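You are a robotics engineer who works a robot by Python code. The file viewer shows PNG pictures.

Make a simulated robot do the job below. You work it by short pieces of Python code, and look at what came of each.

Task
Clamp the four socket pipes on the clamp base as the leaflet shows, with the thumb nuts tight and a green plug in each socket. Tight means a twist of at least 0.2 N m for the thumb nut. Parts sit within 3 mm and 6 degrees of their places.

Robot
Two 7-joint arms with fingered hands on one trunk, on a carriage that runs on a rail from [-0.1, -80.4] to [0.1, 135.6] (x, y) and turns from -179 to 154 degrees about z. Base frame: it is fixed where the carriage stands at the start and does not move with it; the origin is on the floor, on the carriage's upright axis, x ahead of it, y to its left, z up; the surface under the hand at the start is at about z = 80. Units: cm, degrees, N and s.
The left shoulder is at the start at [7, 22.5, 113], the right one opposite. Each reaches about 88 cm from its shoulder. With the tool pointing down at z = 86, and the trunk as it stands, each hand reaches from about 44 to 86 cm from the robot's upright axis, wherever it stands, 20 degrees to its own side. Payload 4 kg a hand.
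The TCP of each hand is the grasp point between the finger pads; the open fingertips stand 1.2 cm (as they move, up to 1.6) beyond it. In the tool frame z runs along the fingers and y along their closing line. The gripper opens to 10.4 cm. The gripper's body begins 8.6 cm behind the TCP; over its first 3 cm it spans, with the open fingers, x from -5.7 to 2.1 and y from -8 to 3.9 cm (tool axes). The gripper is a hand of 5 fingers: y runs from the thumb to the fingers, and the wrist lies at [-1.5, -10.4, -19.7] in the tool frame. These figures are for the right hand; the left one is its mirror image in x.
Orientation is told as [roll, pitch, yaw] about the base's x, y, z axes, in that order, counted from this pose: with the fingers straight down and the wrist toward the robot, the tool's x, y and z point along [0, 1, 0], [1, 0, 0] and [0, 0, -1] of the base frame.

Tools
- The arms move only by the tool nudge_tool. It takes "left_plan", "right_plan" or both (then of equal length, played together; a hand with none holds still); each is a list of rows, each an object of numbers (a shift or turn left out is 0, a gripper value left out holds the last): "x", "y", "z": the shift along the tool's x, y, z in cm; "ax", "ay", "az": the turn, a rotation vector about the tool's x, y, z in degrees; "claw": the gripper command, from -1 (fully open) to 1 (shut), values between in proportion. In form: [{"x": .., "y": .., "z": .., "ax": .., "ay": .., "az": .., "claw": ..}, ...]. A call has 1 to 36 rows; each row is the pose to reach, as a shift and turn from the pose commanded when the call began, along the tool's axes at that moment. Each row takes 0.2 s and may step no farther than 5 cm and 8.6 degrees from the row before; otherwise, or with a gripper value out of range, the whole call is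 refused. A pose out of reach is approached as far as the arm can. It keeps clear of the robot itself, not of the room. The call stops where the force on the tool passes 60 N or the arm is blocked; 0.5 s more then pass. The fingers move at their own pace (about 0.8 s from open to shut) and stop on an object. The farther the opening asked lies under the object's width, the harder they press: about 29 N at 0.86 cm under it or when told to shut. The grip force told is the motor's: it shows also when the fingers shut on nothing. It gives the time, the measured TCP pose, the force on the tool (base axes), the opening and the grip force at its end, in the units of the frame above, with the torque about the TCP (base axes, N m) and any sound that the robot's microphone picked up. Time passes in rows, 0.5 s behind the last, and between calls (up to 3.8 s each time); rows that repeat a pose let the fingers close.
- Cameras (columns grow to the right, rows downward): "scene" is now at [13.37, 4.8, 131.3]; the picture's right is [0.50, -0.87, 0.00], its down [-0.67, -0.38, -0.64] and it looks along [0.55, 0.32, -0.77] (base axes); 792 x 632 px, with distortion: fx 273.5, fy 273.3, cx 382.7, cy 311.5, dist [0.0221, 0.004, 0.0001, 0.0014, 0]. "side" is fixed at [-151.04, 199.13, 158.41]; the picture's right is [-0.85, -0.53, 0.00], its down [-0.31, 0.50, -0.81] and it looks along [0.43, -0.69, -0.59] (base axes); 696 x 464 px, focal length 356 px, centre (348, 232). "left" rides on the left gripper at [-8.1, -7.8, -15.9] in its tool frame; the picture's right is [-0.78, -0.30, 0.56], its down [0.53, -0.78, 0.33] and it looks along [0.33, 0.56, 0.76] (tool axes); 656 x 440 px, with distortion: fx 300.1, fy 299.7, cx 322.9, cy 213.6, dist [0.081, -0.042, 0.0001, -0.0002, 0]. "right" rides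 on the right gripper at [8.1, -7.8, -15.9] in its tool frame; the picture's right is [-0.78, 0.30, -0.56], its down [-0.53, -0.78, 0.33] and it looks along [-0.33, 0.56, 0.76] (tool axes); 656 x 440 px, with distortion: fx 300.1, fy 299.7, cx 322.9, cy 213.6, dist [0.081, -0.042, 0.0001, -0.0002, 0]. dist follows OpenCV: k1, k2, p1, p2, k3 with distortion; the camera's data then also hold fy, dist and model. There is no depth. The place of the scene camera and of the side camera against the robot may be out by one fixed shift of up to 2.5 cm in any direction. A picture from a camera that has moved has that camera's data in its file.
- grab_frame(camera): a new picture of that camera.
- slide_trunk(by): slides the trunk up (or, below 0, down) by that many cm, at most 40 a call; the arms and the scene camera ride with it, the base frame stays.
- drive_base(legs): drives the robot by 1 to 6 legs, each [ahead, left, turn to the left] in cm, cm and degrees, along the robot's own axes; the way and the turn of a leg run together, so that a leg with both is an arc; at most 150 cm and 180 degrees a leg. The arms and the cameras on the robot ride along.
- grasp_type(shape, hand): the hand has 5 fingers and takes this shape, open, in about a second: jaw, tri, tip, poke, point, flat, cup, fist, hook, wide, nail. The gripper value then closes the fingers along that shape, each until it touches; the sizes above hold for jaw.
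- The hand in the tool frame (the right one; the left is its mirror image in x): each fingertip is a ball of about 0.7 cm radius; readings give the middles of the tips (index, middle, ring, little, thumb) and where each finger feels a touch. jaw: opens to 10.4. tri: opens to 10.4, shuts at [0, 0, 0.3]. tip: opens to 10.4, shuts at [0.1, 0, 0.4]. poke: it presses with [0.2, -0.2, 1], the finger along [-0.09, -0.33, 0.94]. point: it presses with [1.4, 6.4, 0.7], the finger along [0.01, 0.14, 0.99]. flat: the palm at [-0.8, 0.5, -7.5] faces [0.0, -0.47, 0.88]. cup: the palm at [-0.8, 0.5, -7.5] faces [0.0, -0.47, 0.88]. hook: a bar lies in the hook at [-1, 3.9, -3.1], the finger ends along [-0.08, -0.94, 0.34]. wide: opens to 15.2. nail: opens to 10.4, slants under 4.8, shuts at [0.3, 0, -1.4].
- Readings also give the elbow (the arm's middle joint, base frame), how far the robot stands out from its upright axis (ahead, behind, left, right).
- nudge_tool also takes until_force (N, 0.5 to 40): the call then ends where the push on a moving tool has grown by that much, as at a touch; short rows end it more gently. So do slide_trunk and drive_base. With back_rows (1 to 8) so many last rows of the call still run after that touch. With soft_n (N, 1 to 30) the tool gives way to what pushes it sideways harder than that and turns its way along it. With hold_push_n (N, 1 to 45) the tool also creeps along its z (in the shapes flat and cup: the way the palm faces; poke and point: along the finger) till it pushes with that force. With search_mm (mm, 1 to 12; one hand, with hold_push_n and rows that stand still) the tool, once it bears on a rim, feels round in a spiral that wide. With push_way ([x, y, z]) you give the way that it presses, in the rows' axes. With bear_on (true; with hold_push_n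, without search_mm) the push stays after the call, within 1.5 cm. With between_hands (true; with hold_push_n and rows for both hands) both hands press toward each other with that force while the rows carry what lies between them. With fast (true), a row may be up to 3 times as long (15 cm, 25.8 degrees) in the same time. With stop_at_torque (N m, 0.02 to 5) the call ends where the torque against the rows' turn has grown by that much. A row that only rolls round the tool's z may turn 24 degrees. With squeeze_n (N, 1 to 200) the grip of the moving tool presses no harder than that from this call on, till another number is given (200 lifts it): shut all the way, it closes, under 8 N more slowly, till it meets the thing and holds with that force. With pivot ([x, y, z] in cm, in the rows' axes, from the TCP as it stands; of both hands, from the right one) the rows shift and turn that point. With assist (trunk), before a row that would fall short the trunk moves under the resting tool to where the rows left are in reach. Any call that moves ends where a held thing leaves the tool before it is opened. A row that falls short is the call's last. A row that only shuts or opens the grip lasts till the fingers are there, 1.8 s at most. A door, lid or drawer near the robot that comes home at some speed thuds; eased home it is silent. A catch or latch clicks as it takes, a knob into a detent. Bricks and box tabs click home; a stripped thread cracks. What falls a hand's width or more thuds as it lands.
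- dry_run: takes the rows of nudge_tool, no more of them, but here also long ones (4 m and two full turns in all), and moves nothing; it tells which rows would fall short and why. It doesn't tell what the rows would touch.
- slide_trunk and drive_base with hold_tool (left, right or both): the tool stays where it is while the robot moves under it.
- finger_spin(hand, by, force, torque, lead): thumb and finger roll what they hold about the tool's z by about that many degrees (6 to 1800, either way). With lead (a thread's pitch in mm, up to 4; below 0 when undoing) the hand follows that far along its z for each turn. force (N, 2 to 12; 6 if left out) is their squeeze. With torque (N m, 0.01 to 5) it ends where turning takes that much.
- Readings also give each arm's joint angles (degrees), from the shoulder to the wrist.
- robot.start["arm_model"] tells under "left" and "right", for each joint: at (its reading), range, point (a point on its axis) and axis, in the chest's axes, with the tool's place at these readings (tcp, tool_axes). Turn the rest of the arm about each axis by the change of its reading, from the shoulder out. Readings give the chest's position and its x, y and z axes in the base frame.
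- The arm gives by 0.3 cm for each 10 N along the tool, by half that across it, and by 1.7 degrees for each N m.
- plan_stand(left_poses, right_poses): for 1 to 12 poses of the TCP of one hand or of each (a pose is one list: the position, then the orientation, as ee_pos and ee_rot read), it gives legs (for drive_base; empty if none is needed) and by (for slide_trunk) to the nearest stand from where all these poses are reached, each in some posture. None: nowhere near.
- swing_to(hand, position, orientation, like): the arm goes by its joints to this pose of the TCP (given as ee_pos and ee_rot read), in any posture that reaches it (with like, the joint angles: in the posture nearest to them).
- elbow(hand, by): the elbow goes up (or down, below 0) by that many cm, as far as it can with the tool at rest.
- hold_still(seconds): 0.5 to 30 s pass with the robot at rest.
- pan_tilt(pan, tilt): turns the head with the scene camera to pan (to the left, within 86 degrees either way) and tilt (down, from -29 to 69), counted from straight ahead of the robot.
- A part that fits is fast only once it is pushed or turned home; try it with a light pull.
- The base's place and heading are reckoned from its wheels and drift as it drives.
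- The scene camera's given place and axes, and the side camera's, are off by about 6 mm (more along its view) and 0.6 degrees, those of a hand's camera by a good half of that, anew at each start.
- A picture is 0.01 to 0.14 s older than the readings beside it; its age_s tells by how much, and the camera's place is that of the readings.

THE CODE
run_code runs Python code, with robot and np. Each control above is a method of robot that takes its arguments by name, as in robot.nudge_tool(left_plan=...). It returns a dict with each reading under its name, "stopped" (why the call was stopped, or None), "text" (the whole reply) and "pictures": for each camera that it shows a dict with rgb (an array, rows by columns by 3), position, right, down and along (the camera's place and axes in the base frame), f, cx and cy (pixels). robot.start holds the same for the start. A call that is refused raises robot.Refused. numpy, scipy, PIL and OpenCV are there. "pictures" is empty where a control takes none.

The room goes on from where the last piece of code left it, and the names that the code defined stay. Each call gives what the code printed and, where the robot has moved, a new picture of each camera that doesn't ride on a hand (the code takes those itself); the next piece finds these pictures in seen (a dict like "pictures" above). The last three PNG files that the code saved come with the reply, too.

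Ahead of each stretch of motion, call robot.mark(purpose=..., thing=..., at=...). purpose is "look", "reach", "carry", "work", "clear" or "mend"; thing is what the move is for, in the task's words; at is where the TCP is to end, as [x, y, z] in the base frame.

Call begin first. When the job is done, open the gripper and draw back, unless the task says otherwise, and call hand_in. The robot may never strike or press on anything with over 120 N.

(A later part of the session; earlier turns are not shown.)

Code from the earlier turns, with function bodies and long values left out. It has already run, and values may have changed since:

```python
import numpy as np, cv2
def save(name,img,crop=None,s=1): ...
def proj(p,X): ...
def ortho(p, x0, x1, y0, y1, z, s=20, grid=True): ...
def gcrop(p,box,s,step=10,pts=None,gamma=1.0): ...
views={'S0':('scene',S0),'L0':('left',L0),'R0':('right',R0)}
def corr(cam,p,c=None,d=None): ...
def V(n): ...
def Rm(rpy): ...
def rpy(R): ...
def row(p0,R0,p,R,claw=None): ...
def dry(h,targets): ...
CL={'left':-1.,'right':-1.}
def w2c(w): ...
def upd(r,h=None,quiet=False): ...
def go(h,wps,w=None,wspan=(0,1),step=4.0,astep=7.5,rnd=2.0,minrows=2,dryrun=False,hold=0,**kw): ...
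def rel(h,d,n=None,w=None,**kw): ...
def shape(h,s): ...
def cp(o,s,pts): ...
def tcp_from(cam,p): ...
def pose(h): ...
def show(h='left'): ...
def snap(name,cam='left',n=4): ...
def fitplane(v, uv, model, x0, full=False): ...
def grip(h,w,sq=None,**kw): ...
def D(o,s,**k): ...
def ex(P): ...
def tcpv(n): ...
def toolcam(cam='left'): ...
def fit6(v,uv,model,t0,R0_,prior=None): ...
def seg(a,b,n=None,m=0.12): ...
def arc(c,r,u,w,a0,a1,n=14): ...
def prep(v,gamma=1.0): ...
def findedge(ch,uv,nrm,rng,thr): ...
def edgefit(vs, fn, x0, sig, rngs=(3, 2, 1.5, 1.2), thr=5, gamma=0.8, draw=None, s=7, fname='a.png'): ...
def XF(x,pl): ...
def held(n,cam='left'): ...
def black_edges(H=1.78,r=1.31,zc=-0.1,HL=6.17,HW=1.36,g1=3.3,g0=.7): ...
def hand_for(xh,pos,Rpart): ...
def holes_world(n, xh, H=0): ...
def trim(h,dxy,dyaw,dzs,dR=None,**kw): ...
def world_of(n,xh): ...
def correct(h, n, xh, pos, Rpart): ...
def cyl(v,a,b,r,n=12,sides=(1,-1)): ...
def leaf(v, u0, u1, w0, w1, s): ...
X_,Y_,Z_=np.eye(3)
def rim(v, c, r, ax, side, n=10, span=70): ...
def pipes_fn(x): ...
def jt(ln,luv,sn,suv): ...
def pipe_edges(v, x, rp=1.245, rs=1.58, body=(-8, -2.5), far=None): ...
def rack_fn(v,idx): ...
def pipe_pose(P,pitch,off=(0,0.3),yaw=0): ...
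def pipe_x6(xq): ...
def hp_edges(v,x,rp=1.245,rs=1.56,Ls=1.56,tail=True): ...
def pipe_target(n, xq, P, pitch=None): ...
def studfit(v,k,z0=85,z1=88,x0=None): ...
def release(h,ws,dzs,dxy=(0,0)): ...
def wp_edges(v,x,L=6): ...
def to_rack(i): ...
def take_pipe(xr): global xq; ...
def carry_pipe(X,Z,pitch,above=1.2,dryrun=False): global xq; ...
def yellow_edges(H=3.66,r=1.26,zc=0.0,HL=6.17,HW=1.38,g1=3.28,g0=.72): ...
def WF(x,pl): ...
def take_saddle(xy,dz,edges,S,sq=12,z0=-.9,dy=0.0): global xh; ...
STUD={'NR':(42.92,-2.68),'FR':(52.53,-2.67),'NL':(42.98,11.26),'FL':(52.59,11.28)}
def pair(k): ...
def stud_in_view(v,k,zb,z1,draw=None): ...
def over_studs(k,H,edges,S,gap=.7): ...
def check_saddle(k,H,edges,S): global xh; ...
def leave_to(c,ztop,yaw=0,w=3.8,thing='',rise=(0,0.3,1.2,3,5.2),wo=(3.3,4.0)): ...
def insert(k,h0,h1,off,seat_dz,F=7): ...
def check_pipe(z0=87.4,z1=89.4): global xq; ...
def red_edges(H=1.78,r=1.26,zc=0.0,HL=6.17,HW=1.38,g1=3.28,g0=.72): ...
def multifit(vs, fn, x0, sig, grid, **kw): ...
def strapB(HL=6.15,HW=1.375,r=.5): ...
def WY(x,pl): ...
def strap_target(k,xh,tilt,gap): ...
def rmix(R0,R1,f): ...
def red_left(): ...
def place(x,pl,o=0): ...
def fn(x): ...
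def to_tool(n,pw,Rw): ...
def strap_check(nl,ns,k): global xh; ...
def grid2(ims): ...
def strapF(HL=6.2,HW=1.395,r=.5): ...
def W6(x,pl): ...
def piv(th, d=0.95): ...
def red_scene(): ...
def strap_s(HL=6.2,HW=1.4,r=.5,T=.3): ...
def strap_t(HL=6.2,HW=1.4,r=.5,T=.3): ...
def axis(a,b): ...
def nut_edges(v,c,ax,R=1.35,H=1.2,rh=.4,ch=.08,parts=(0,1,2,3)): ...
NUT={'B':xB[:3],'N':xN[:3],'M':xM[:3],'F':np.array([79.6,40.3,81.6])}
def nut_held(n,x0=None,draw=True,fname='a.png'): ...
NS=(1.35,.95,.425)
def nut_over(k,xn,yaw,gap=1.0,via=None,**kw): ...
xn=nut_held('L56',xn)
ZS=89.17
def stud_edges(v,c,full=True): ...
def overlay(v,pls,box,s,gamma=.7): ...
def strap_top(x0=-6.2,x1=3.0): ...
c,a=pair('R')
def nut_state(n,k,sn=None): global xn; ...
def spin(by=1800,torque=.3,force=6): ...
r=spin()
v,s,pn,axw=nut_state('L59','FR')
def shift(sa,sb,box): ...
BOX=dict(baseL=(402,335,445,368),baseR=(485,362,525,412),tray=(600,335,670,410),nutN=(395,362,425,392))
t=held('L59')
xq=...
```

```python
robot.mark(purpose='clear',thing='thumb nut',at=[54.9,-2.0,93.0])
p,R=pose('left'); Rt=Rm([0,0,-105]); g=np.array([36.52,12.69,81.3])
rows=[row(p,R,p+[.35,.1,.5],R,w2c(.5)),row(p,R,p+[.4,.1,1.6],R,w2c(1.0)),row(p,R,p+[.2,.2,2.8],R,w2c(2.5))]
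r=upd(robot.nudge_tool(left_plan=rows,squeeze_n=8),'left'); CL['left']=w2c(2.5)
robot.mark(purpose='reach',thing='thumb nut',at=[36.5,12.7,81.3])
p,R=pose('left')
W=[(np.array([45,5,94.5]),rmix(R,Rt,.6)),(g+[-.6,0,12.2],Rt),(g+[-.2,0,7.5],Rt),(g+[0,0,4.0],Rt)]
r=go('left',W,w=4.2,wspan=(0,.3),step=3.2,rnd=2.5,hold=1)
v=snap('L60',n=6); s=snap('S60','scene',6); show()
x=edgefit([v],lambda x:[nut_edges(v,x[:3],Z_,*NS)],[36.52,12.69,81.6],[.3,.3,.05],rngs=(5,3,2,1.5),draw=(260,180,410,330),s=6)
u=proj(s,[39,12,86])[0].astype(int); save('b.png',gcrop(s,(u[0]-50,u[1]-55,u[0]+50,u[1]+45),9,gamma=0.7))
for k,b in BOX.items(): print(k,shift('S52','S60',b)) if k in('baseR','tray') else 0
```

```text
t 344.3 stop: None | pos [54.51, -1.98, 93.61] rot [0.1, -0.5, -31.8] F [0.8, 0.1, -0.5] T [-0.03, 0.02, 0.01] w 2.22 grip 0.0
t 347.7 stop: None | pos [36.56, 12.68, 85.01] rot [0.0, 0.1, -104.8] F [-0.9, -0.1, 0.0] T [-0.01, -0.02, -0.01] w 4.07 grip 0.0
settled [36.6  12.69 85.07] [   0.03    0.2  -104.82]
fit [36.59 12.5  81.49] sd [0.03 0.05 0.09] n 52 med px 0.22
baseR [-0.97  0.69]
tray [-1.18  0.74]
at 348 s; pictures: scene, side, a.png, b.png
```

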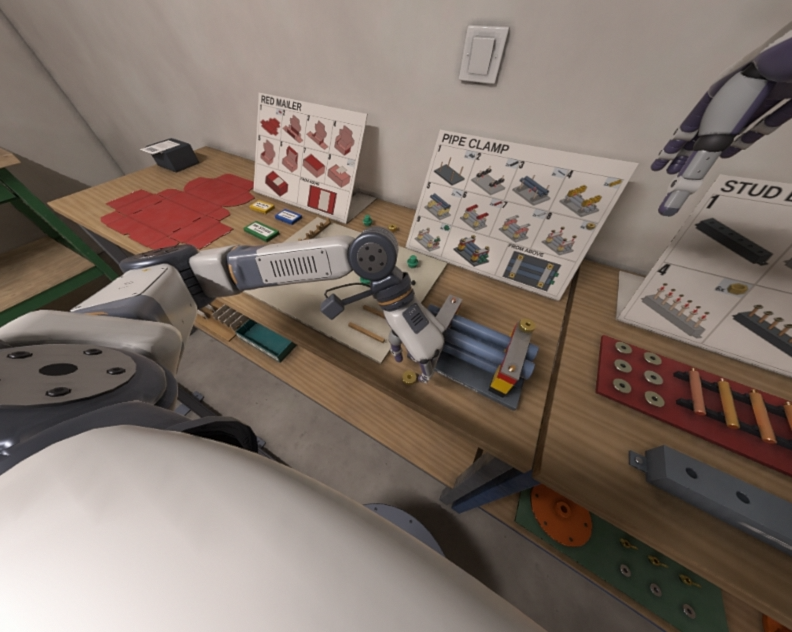

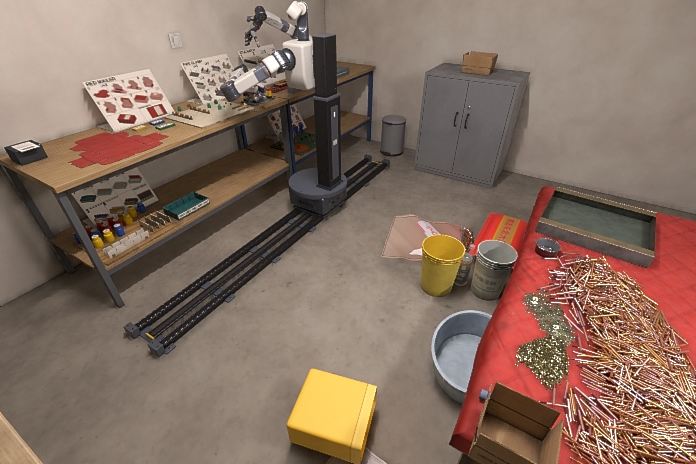

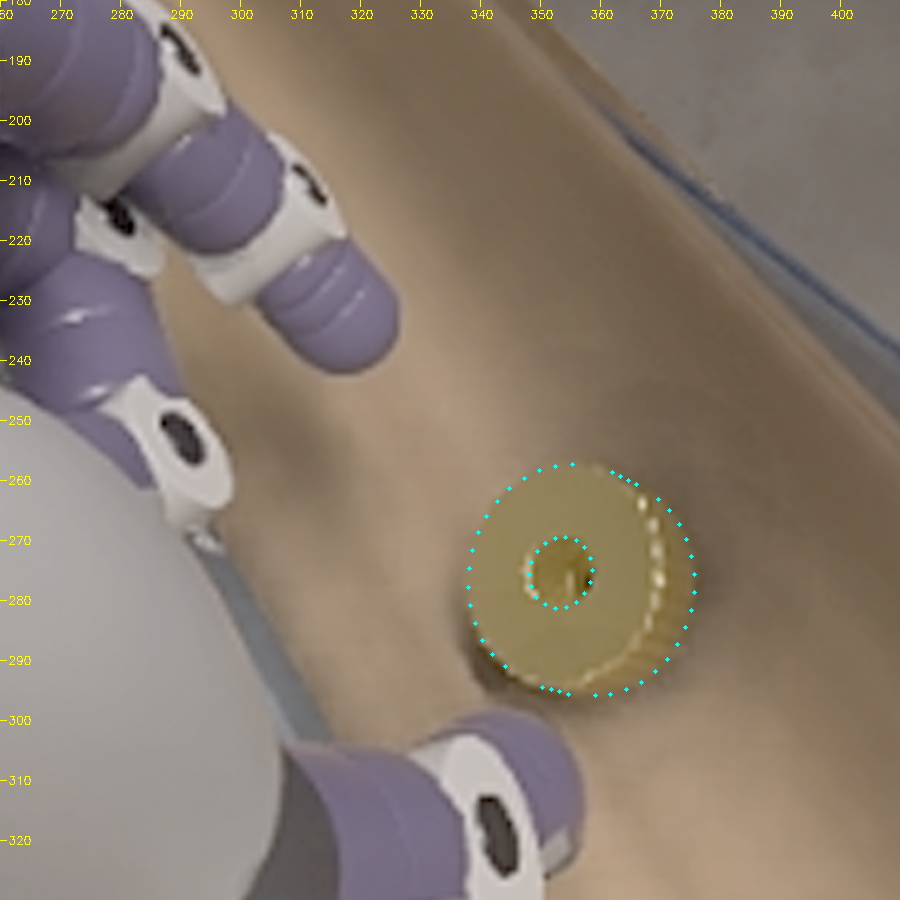

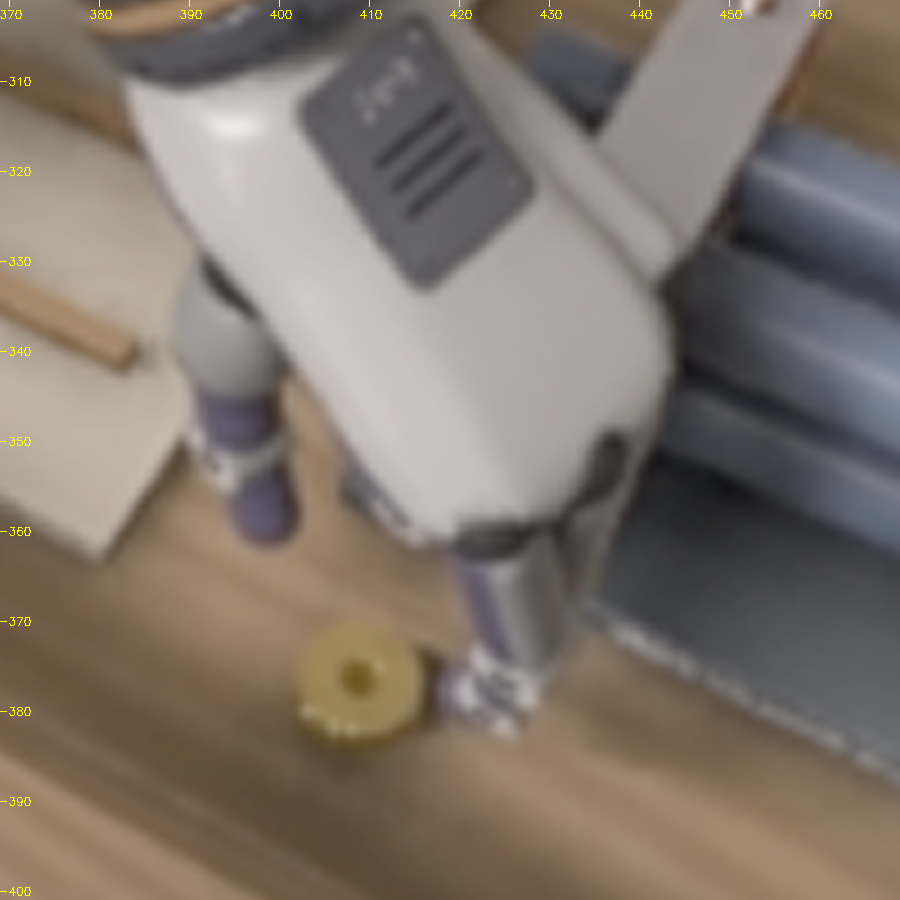

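```python
def nut_pick(n,xy,yaw,z=81.32,F=4):
    Rt=Rm([0,0,yaw]); g=np.r_[xy,z]+Rt@[0.03,0.05,0]
    r=go('left',[(g+[0,0,2],Rt),(g,Rt)],step=.9,rnd=.3,hold=1,until_force=F); print(r.get('left_touch'))
    v=snap(n,n=6); show(); t=held(n)
    x=edgefit([t],lambda x:[nut_edges(t,x[:3],-Z_,*NS)],[0,0,-.25],[.3,.3,.1],rngs=(5,3,2,1.5),draw=(270,200,390,320),s=6)
    return r,x
def nut_close(n,x):
    global xn
    d=dict(x=float(x[0]+.02),y=float(x[1]+.03),z=float(x[2]+.27))
    r=upd(robot.nudge_tool(left_plan=[d]+[dict(d,claw=1)]*4,squeeze_n=8),'left'); CL['left']=1.
    print(r.get('left_touch')); v=snap(n,n=6); xn=nut_held(n); return r
r,x=nut_pick('L61',[36.56,12.54],-105)
if r['stopped'] is None and np.abs(x[:2]).max()<.35 and abs(x[2]+.27)<.35: r=nut_close('L62',x)
```

```text
t 349.8 stop: None | pos [36.61, 12.38, 81.28] rot [0.2, -0.1, -105.1] F [0.7, -0.4, 0.1] T [0.04, 0.0, -0.04] w 4.07 grip 0.1
None
settled [36.53 12.45 81.49] [   0.26   -0.11 -105.17]
fit [-0.08 -0.07 -0.16] sd [0.03 0.03 0.06] n 56 med px 0.12
t 351.9 stop: None | pos [36.56, 12.58, 81.29] rot [0.2, 0.0, -105.1] F [0.5, -0.4, 0.8] T [-0.02, -0.01, 0.01] w 2.06 grip 8.0
[[-0.11, 1.15, 0.39], None, None, None, [-0.09, -1.4, 0.33]]
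fit [0.02 0.06 0.03 0.41 2.08] sd [0.04 0.04 0.08 0.79 1.02] n 53 med px 0.06
at 352 s; pictures: scene, side, a.png
```

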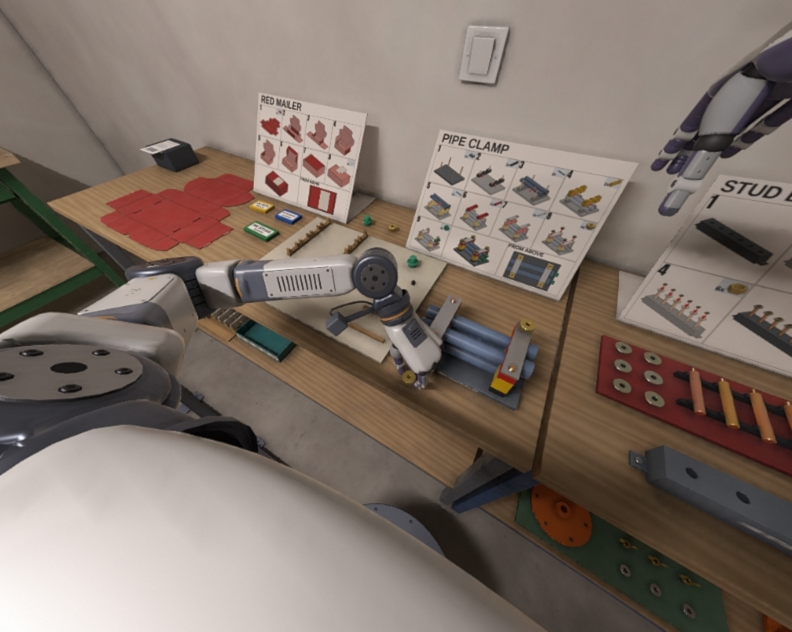

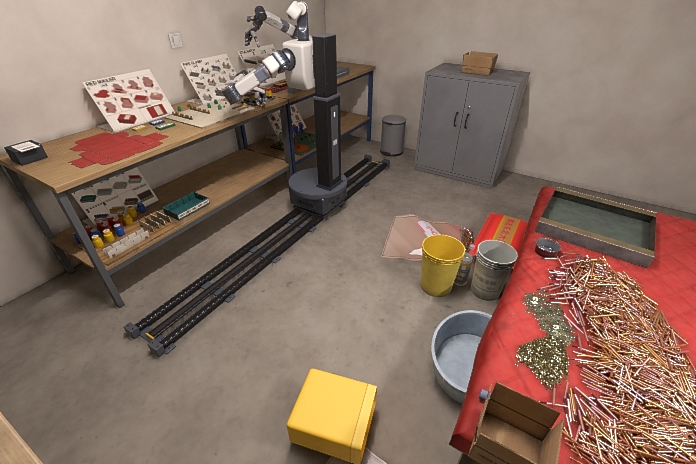

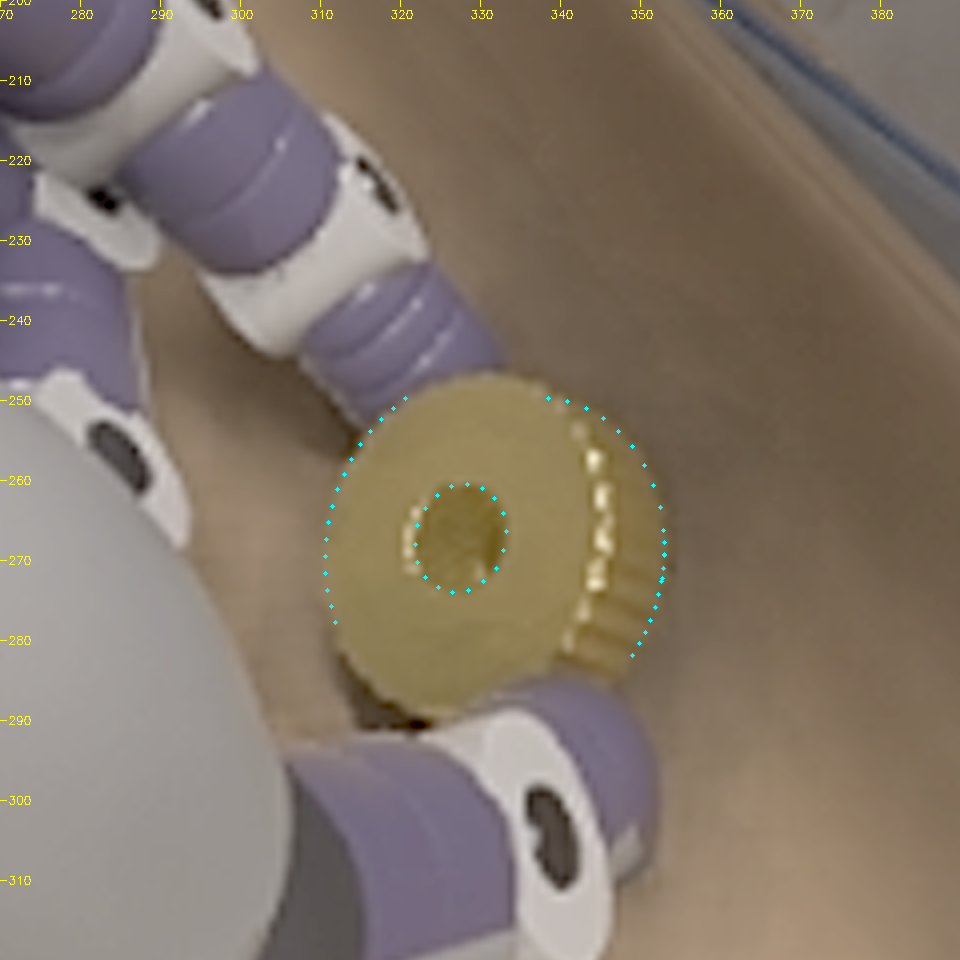

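```python
def nut_fix(x,y=-.08):
    cpos=toolcam('left')['position']; d=x[:3]-cpos; x=x.copy(); x[:3]=cpos+d*(y-cpos[1])/d[1]; return x
xn=nut_fix(xn); print(xn)
via=lambda p,R,pt,Rt:[(p+[-.4,0,9.0],R),(np.array([39,5,94.0]),rmix(R,Rt,.6)),(np.r_[pt[:2],pt[2]+1.8],Rt)]
r=nut_over('NR',xn,-95,via=via); print(r.get('left_touch'))
v=snap('L63',n=8); s=snap('S63','scene',8); show(); xn=nut_fix(nut_held('L63',xn)); print(xn)
pn,Rn=world_of('L63',np.r_[xn[:3],0,0,0]); axw=Rn@axis(xn[3],xn[4]); print('nut top',pn,'axis',axw)
c,a=pair('R'); SP=lambda xy,k: WF([*xy,ZS,0],[np.zeros((1,3))])
save('a.png',overlay(v,[stud_edges(v,STUD['NR'],False),WF([*c,ZS,a],strap_top(x1=-2)),nut_edges(v,pn,-axw,*NS)],(290,220,400,320),9))
u=proj(s,[*STUD['NR'],91])[0].astype(int); save('b.png',overlay(s,[stud_edges(s,STUD['NR']),nut_edges(s,pn,-axw,*NS),WF([*c,ZS,a],strap_top(x1=-2))],(u[0]-28,u[1]-25,u[0]+28,u[1]+30),15))
```

```text
[-0.12 -0.08 -0.25  0.41  2.08]
t 354.7 stop: None | pos [42.86, -2.86, 91.92] rot [-0.5, -0.1, -95.2] F [0.4, 0.8, -0.2] T [-0.01, 0.04, 0.01] w 2.07 grip 8.1
[[0.03, 1.14, 0.4], None, None, None, [-0.12, -1.4, 0.27]]
settled [42.88 -2.82 91.99] [ -0.63  -0.04 -95.2 ]
fit [-0.03 -0.04 -0.14  0.55  1.48] sd [0.04 0.04 0.08 0.94 0.98] n 56 med px 0.11
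[-0.07 -0.08 -0.22  0.55  1.48]
nut top [42.82 -2.73 92.21] axis [-0.   -0.03 -1.  ]
at 355 s; pictures: scene, side, a.png, b.png
```

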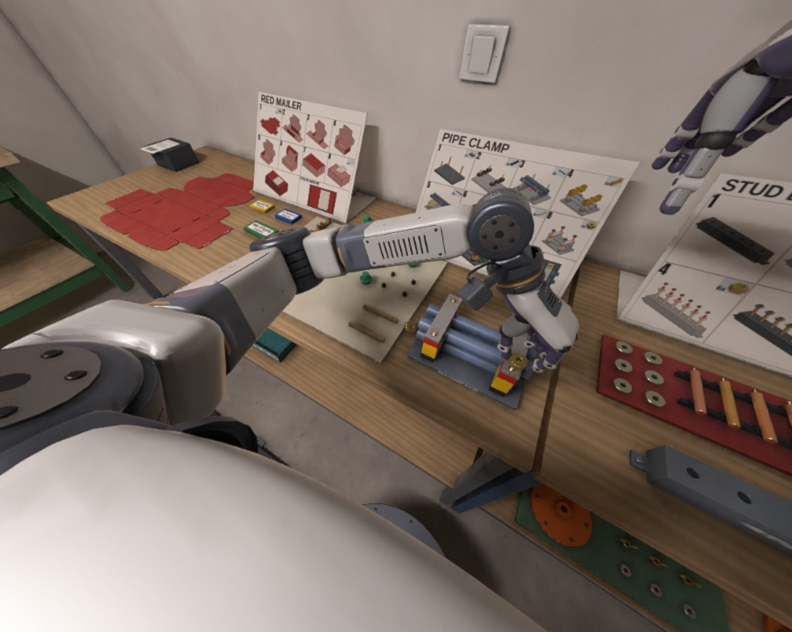

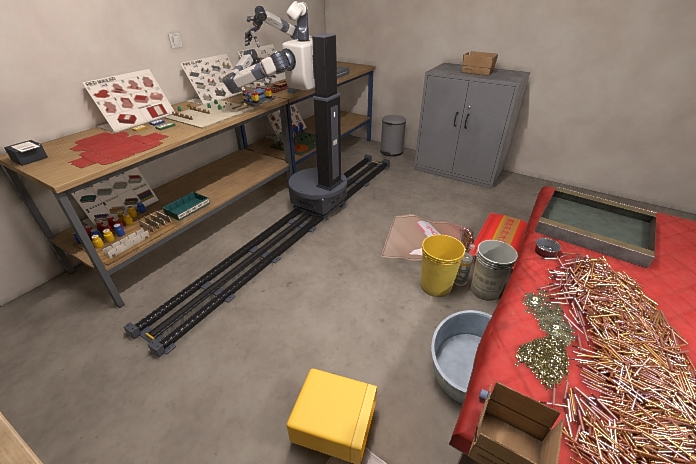

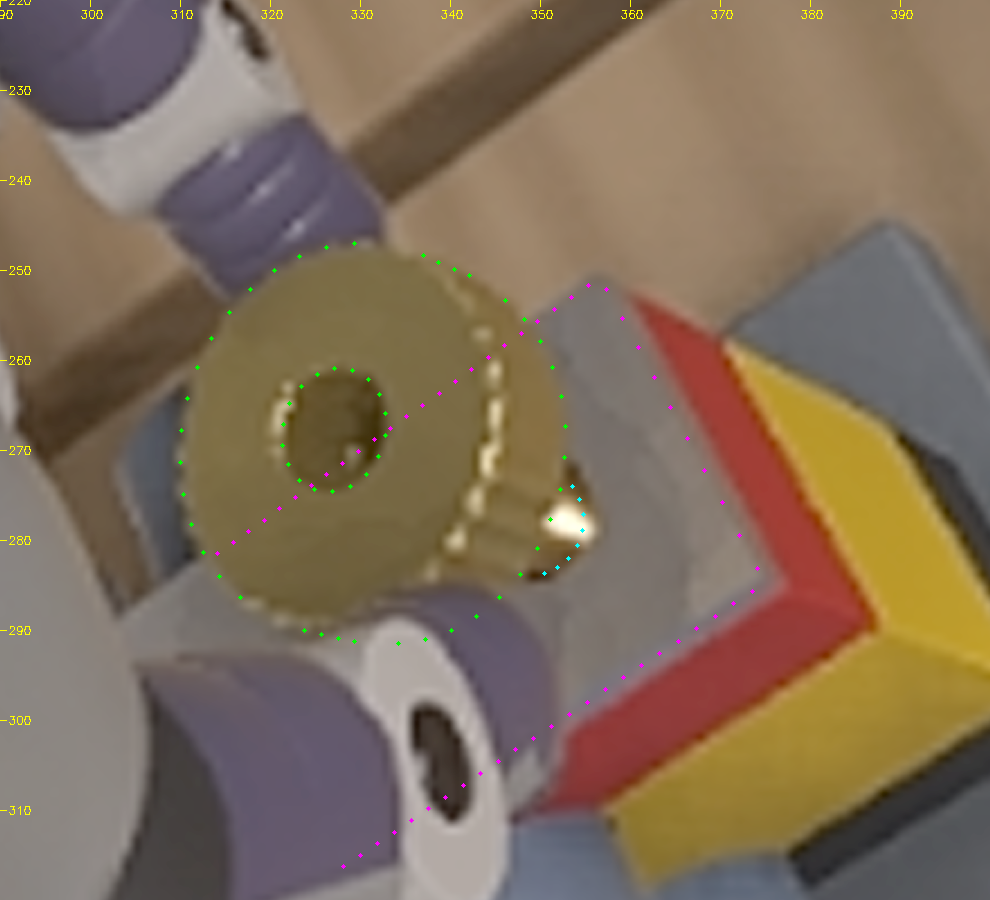

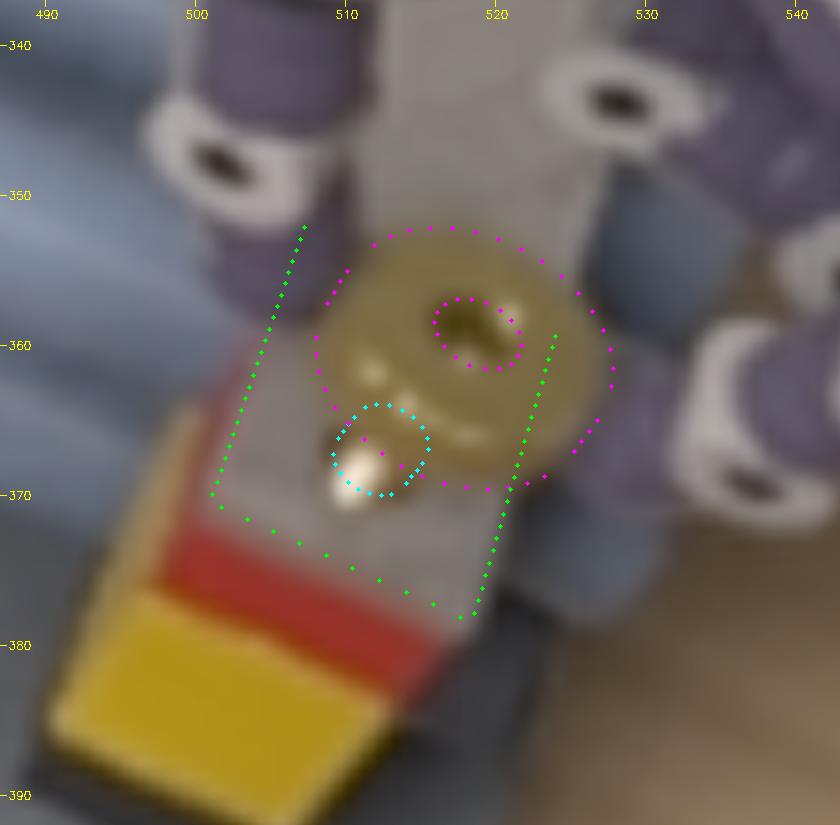

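```python
r=trim('left',[.09,.02],0,[-.15,-.5,-.8,-.95,-1.1,-1.25,-1.4,-1.55],until_force=3); print(r.get('left_touch'))
x_prev=xn.copy()
v,s,pn,axw=nut_state('L64','NR'); xn=nut_fix(xn); print(x_prev,xn,world_of('L64',np.r_[xn[:3],0,0,0])[0])
```

```text
t 356.8 stop: stopped in row 8 (left hand): the force on the tool changed by as much as was asked; the commanded pose now lies on the row's line, as far along as the tool got | pos [43.03, -2.83, 90.89] rot [-0.5, -0.2, -95.1] F [-0.3, -0.9, 1.0] T [-0.01, 0.0, -0.01] w 2.02 grip 8.2
[[0.01, 1.14, 0.44], None, None, None, [-0.1, -1.41, 0.27]]
settled [43.04 -2.74 90.89] [ -0.54   0.   -95.16]
fit [-0.01  0.02 -0.13  1.47  1.12] sd [0.03 0.03 0.07 0.8  1.06] n 56 med px 0.07
nut top [43.03 -2.76 91.03] axis [ 0.01 -0.02 -1.  ] bottom [43.05 -2.79 89.68] stud (42.92, -2.68)
[-0.07 -0.08 -0.22  0.55  1.48] [-0.11 -0.08 -0.33  1.47  1.12] [42.94 -2.65 91.23]
at 357 s; pictures: scene, side, a.png, b.png
```

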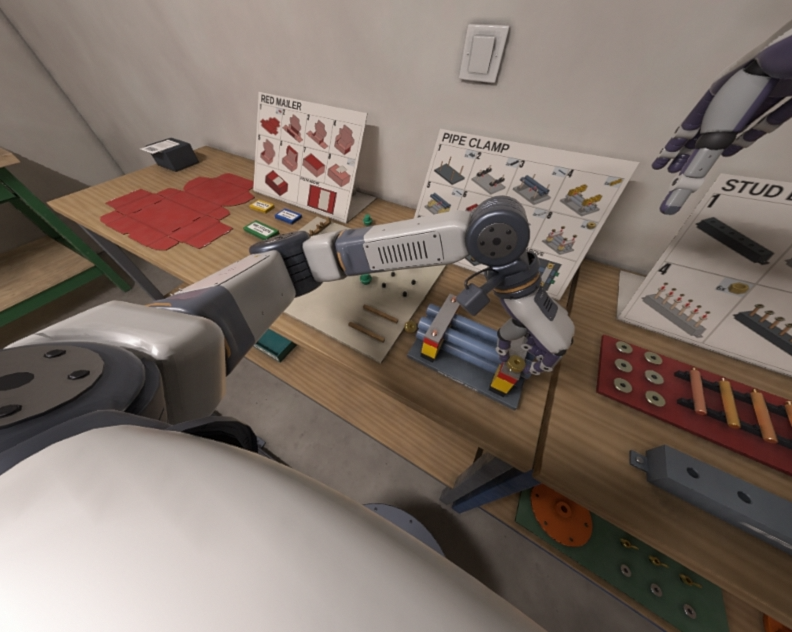

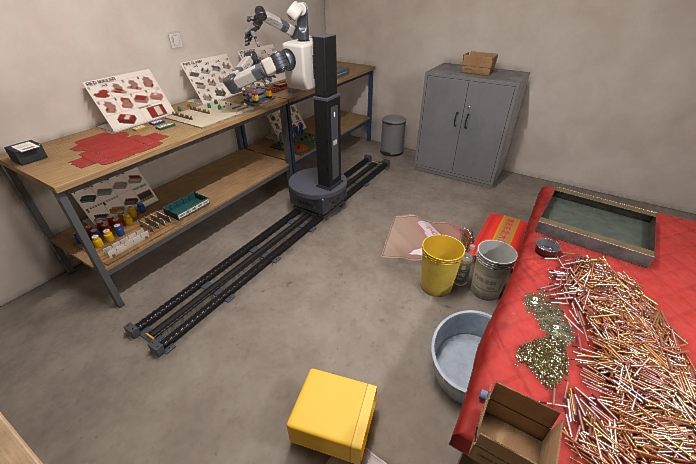

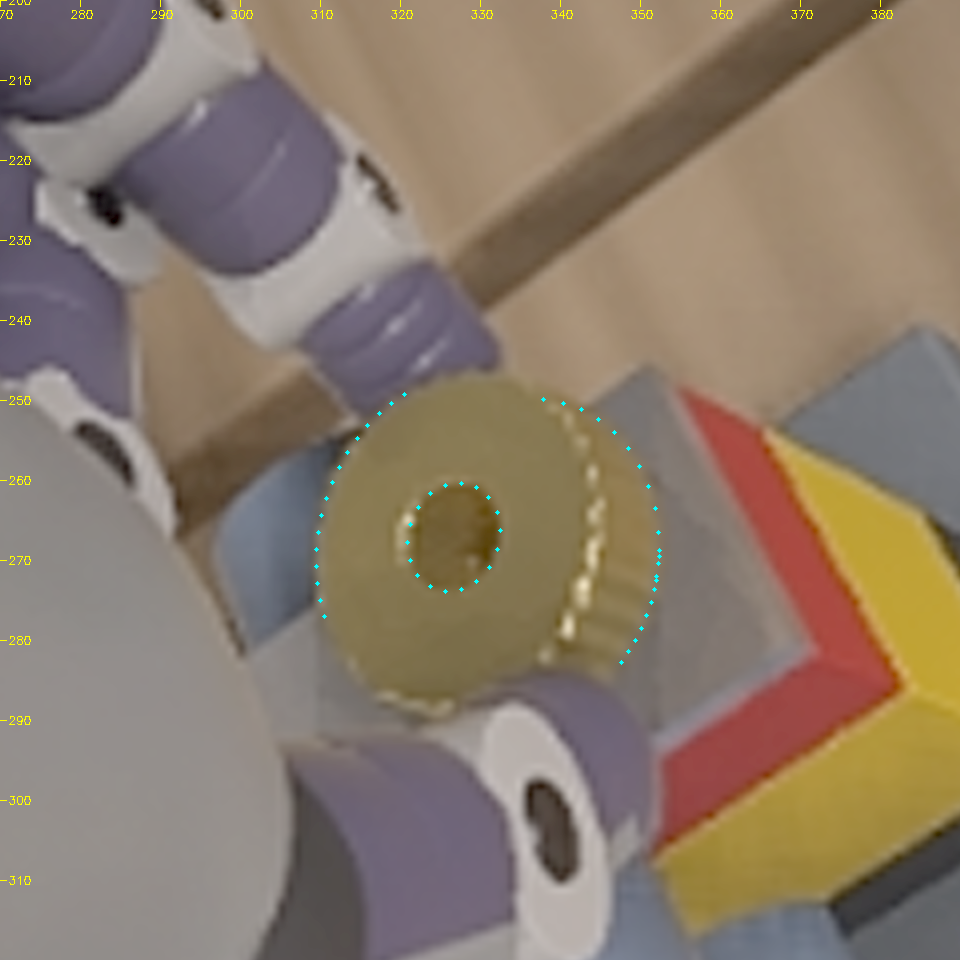

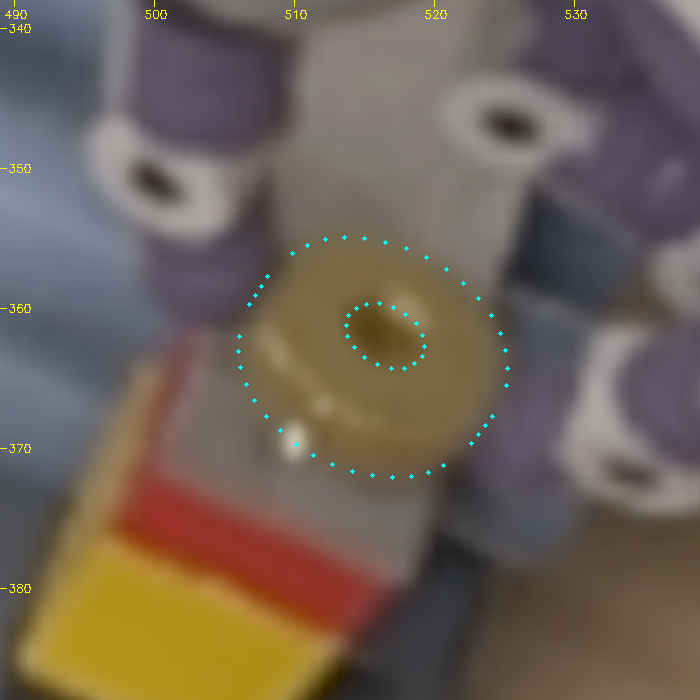

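```python
robot.mark(purpose='work',thing='thumb nut',at=[43.0,-2.75,90.35])
r=spin(1800,.08)
v,s,pn,axw=nut_state('L65','NR'); xn=nut_fix(xn); print(xn,world_of('L65',np.r_[xn[:3],0,0,0])[0])
```

```text
t 416.1 stop: None | pos [43.07, -2.73, 90.52] rot [-0.5, -0.1, -95.1] F [0.1, -0.5, -0.8] T [-0.01, -0.02, 0.01] w 2.42 grip 0.1
['fingers rolled: 1201.0', 'strokes: 30'] []
settled [43.   -2.66 90.46] [ -0.46  -0.03 -95.14]
fit [-0.09 -0.03 -0.07  0.5   1.13] sd [0.04 0.04 0.08 0.8  1.  ] n 56 med px 0.13
nut top [42.91 -2.63 90.53] axis [-0.   -0.02 -1.  ] bottom [42.91 -2.66 89.18] stud (42.92, -2.68)
[-0.15 -0.08 -0.18  0.5   1.13] [42.86 -2.57 90.64]
at 416 s; pictures: scene, side, a.png, b.png
```

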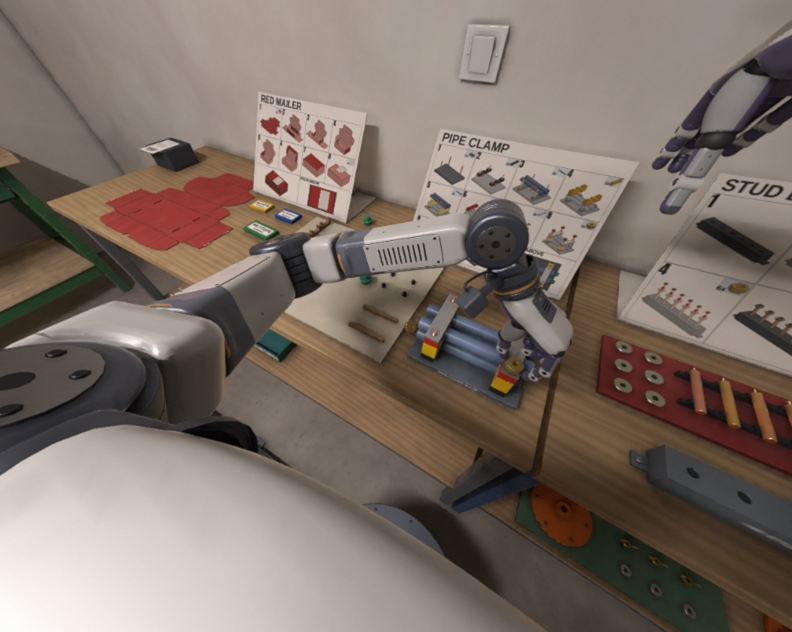

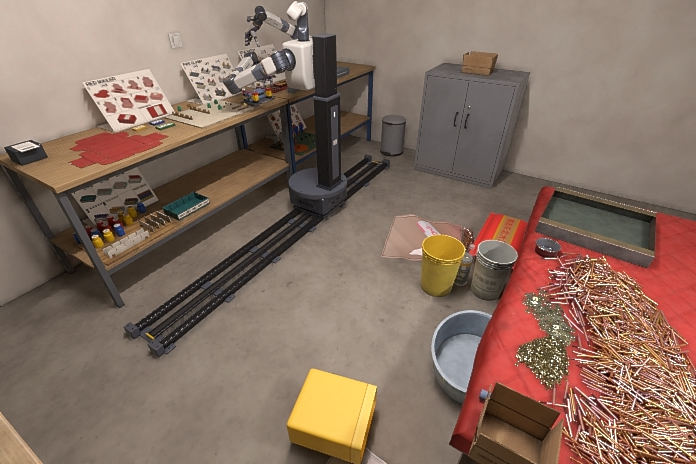

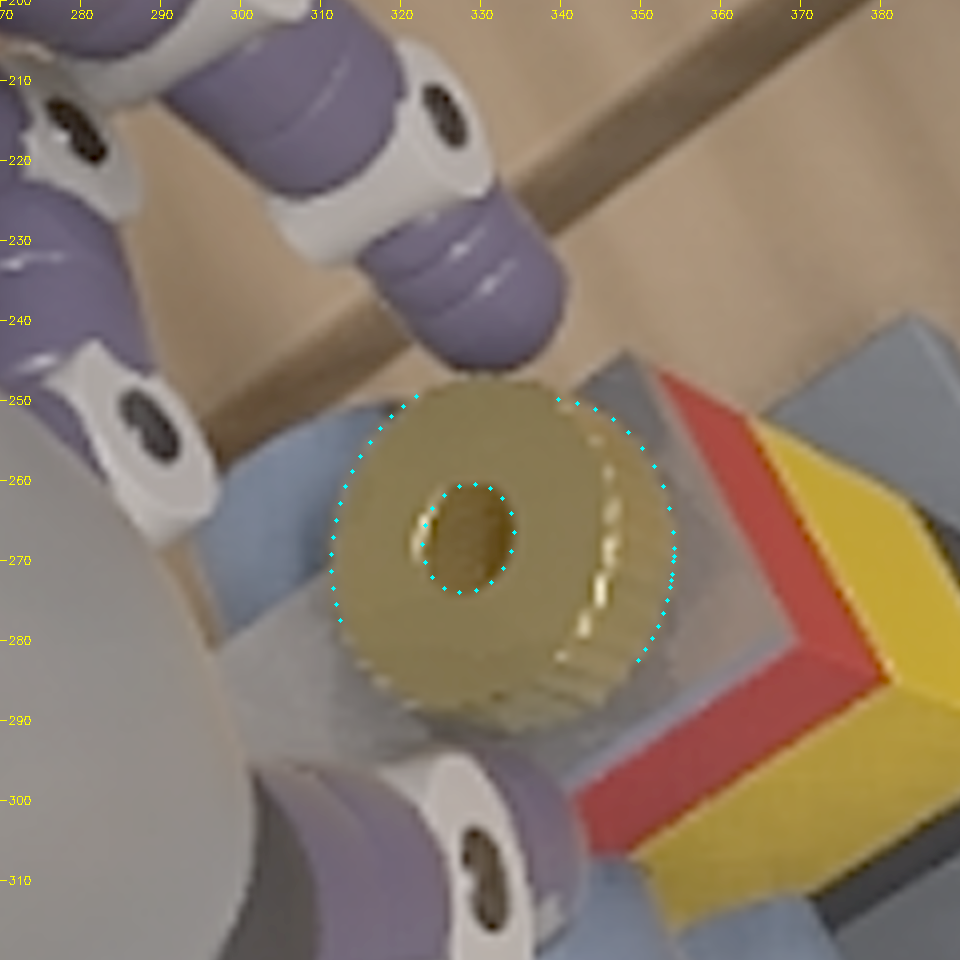

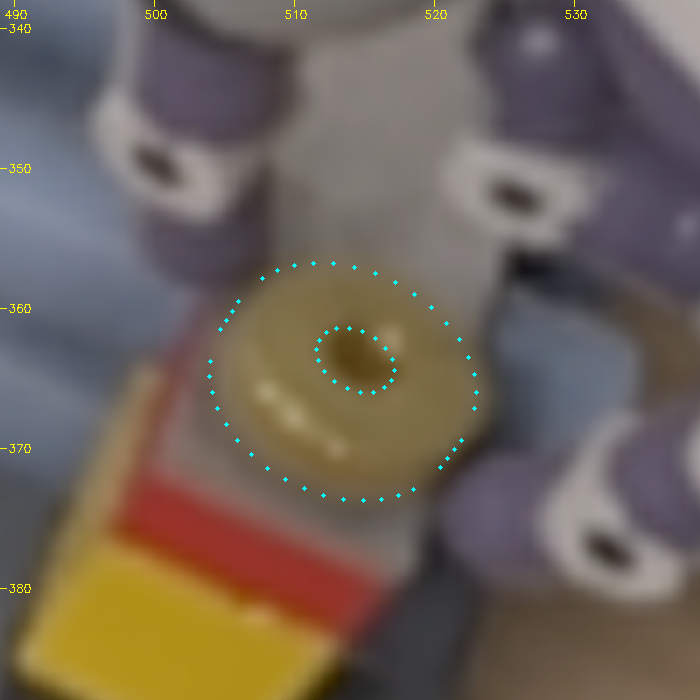

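```python
r=spin(720,.08)
v,s,pn,axw=nut_state('L66','NR')
```

```text
t 444.3 stop: the twist at the wrist rose to the torque asked for | pos [42.94, -2.67, 90.29] rot [0.0, -0.5, -139.2] F [-0.5, 0.2, -0.3] T [0.03, -0.02, 0.0] w 3.09 grip 0.0
['fingers rolled: 166.0', 'strokes: 6', 'stopped: the twist at the wrist rose to the torque asked for'] []
settled [42.86 -2.76 90.49] [   0.07   -0.44 -139.2 ]
fit [ 0.06  0.04 -0.06  0.28  1.49] sd [0.04 0.04 0.09 0.99 1.37] n 52 med px 0.12
nut top [42.86 -2.84 90.55] axis [-0.02 -0.03 -1.  ] bottom [42.84 -2.87 89.2 ] stud (42.92, -2.68)
at 444 s; pictures: scene, side, a.png, b.png
```

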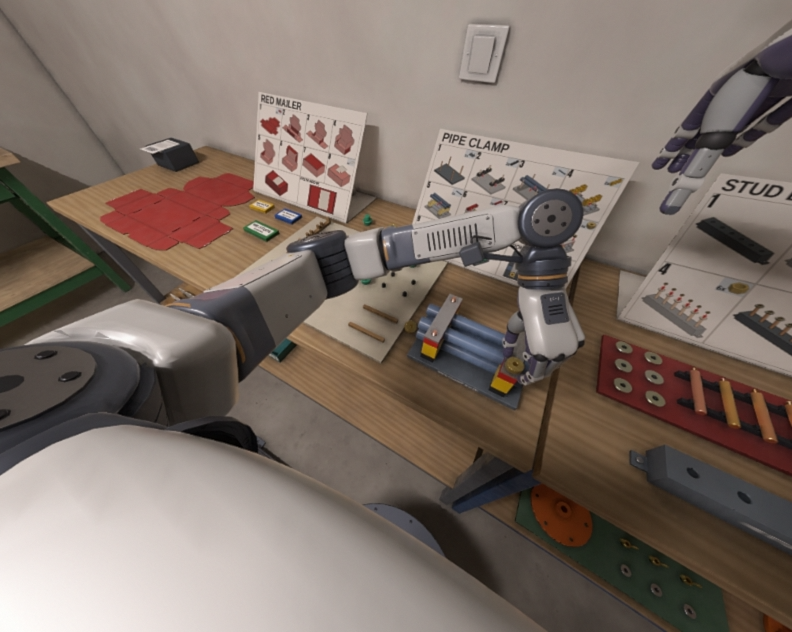

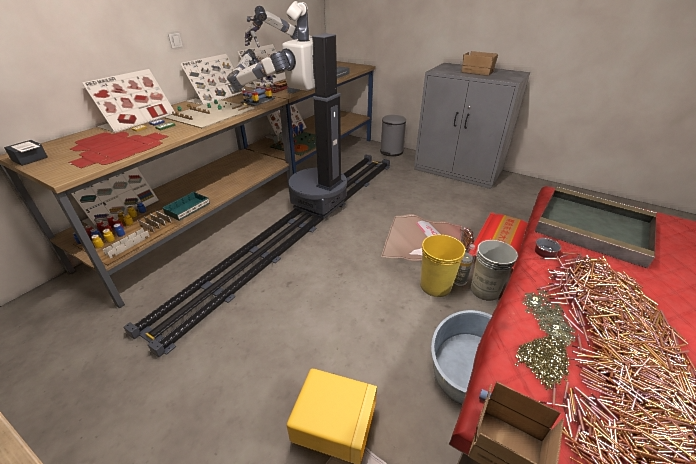

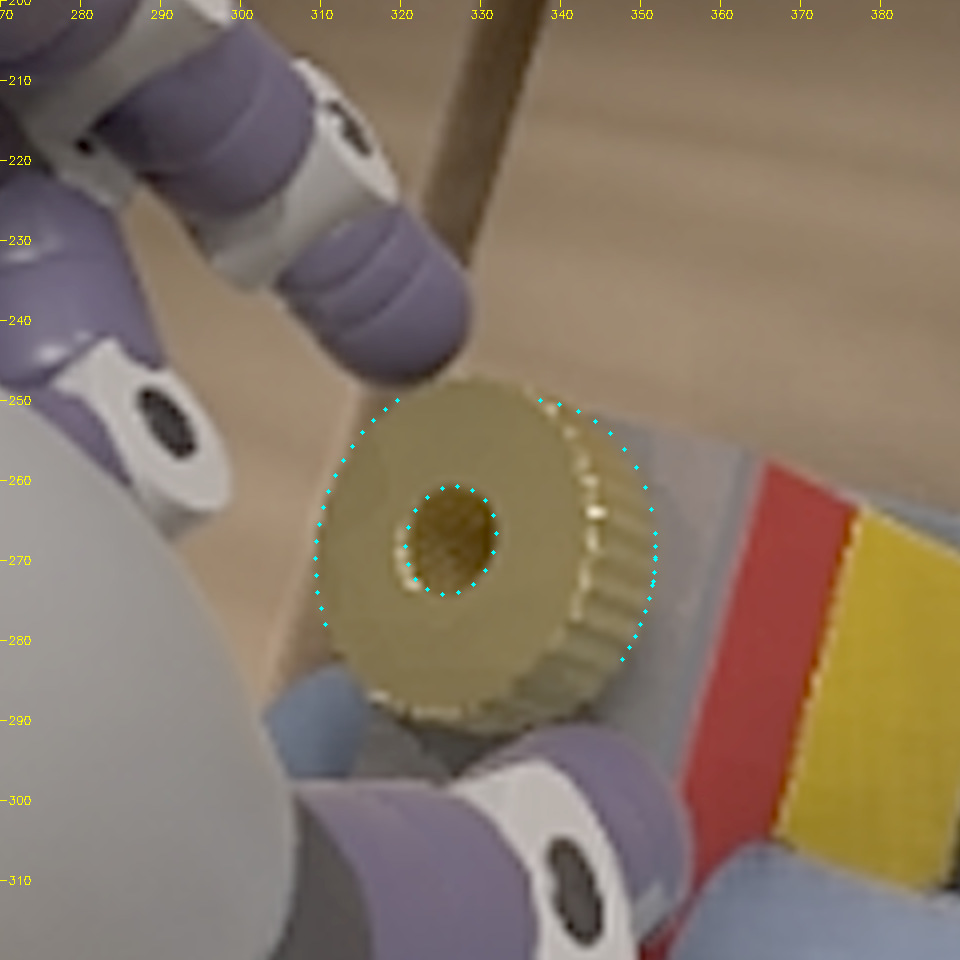

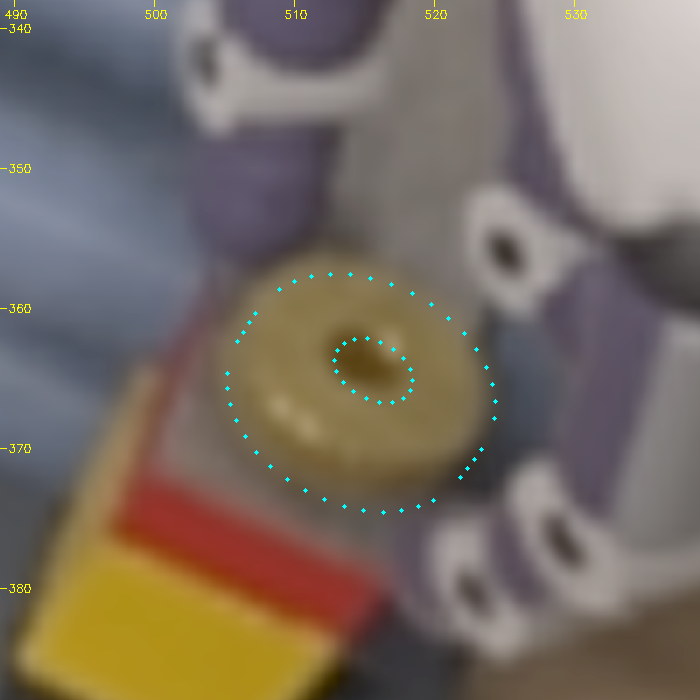

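```python
names=['L52','L45','L14','L49']
ok=[]
for n in list(views):
    if views[n][0]=='left' and n[1:].isdigit() and int(n[1:])>=44:
        w=V(n); d=NUT['M']-np.array(w['position'])
        if d@w['along']>0:
            u=proj(w,NUT['M'])[0]
            if 0<u[0]<656 and 0<u[1]<440: ok.append((n,np.round(u)))
print(ok)
vs=[V(n) for n in ['L52','L45','L14']]+[V('S66')]
xM=edgefit(vs,lambda x:[nut_edges(v,x[:3]+x[5+3*i:8+3*i],axis(x[3],x[4]),*NS,parts=(0,1,2,3) if i<3 else (1,2)) for i,v in enumerate(vs)],[47.4,17.6,82.1,-10,-38]+[0]*12,[.3,.3,.4,8,8]+[.08]*12,rngs=(4,3,2,1.5),draw=True,s=5,fname='b.png')
ax=axis(xM[3],xM[4]); print('axis',ax,np.degrees(np.arccos(ax[2])),'knurl centre',xM[:3]-.475*ax)
save('a.png',np.hstack([ortho(V('S66'),36,62,10,34,81.3,s=30,grid=2),ortho(V('L52'),36,62,10,34,81.1,s=30,grid=2)]))
```

```text
[('L45', array([589., 405.])), ('L46', array([607., 428.])), ('L47', array([615., 432.])), ('L48', array([611., 430.])), ('L49', array([591., 400.])), ('L50', array([373., 392.])), ('L51', array([374., 385.])), ('L52', array([420., 392.])), ('L53', array([261.,  97.])), ('L66', array([653., 426.]))]
fit [ 47.43  17.65  81.87 -10.06 -35.43  -0.02   0.03  -0.    -0.11  -0.06
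   0.02   0.02   0.05  -0.06   0.1   -0.02   0.02] sd [0.06 0.06 0.08 0.55 0.5  0.06 0.06 0.07 0.06 0.06 0.07 0.06 0.06 0.09
 0.11 0.06 0.08] n 183 med px 0.15
axis [-0.14 -0.57  0.81] 36.252854096947594 knurl centre [47.49 17.92 81.49]
at 444 s; pictures: b.png, a.png
```

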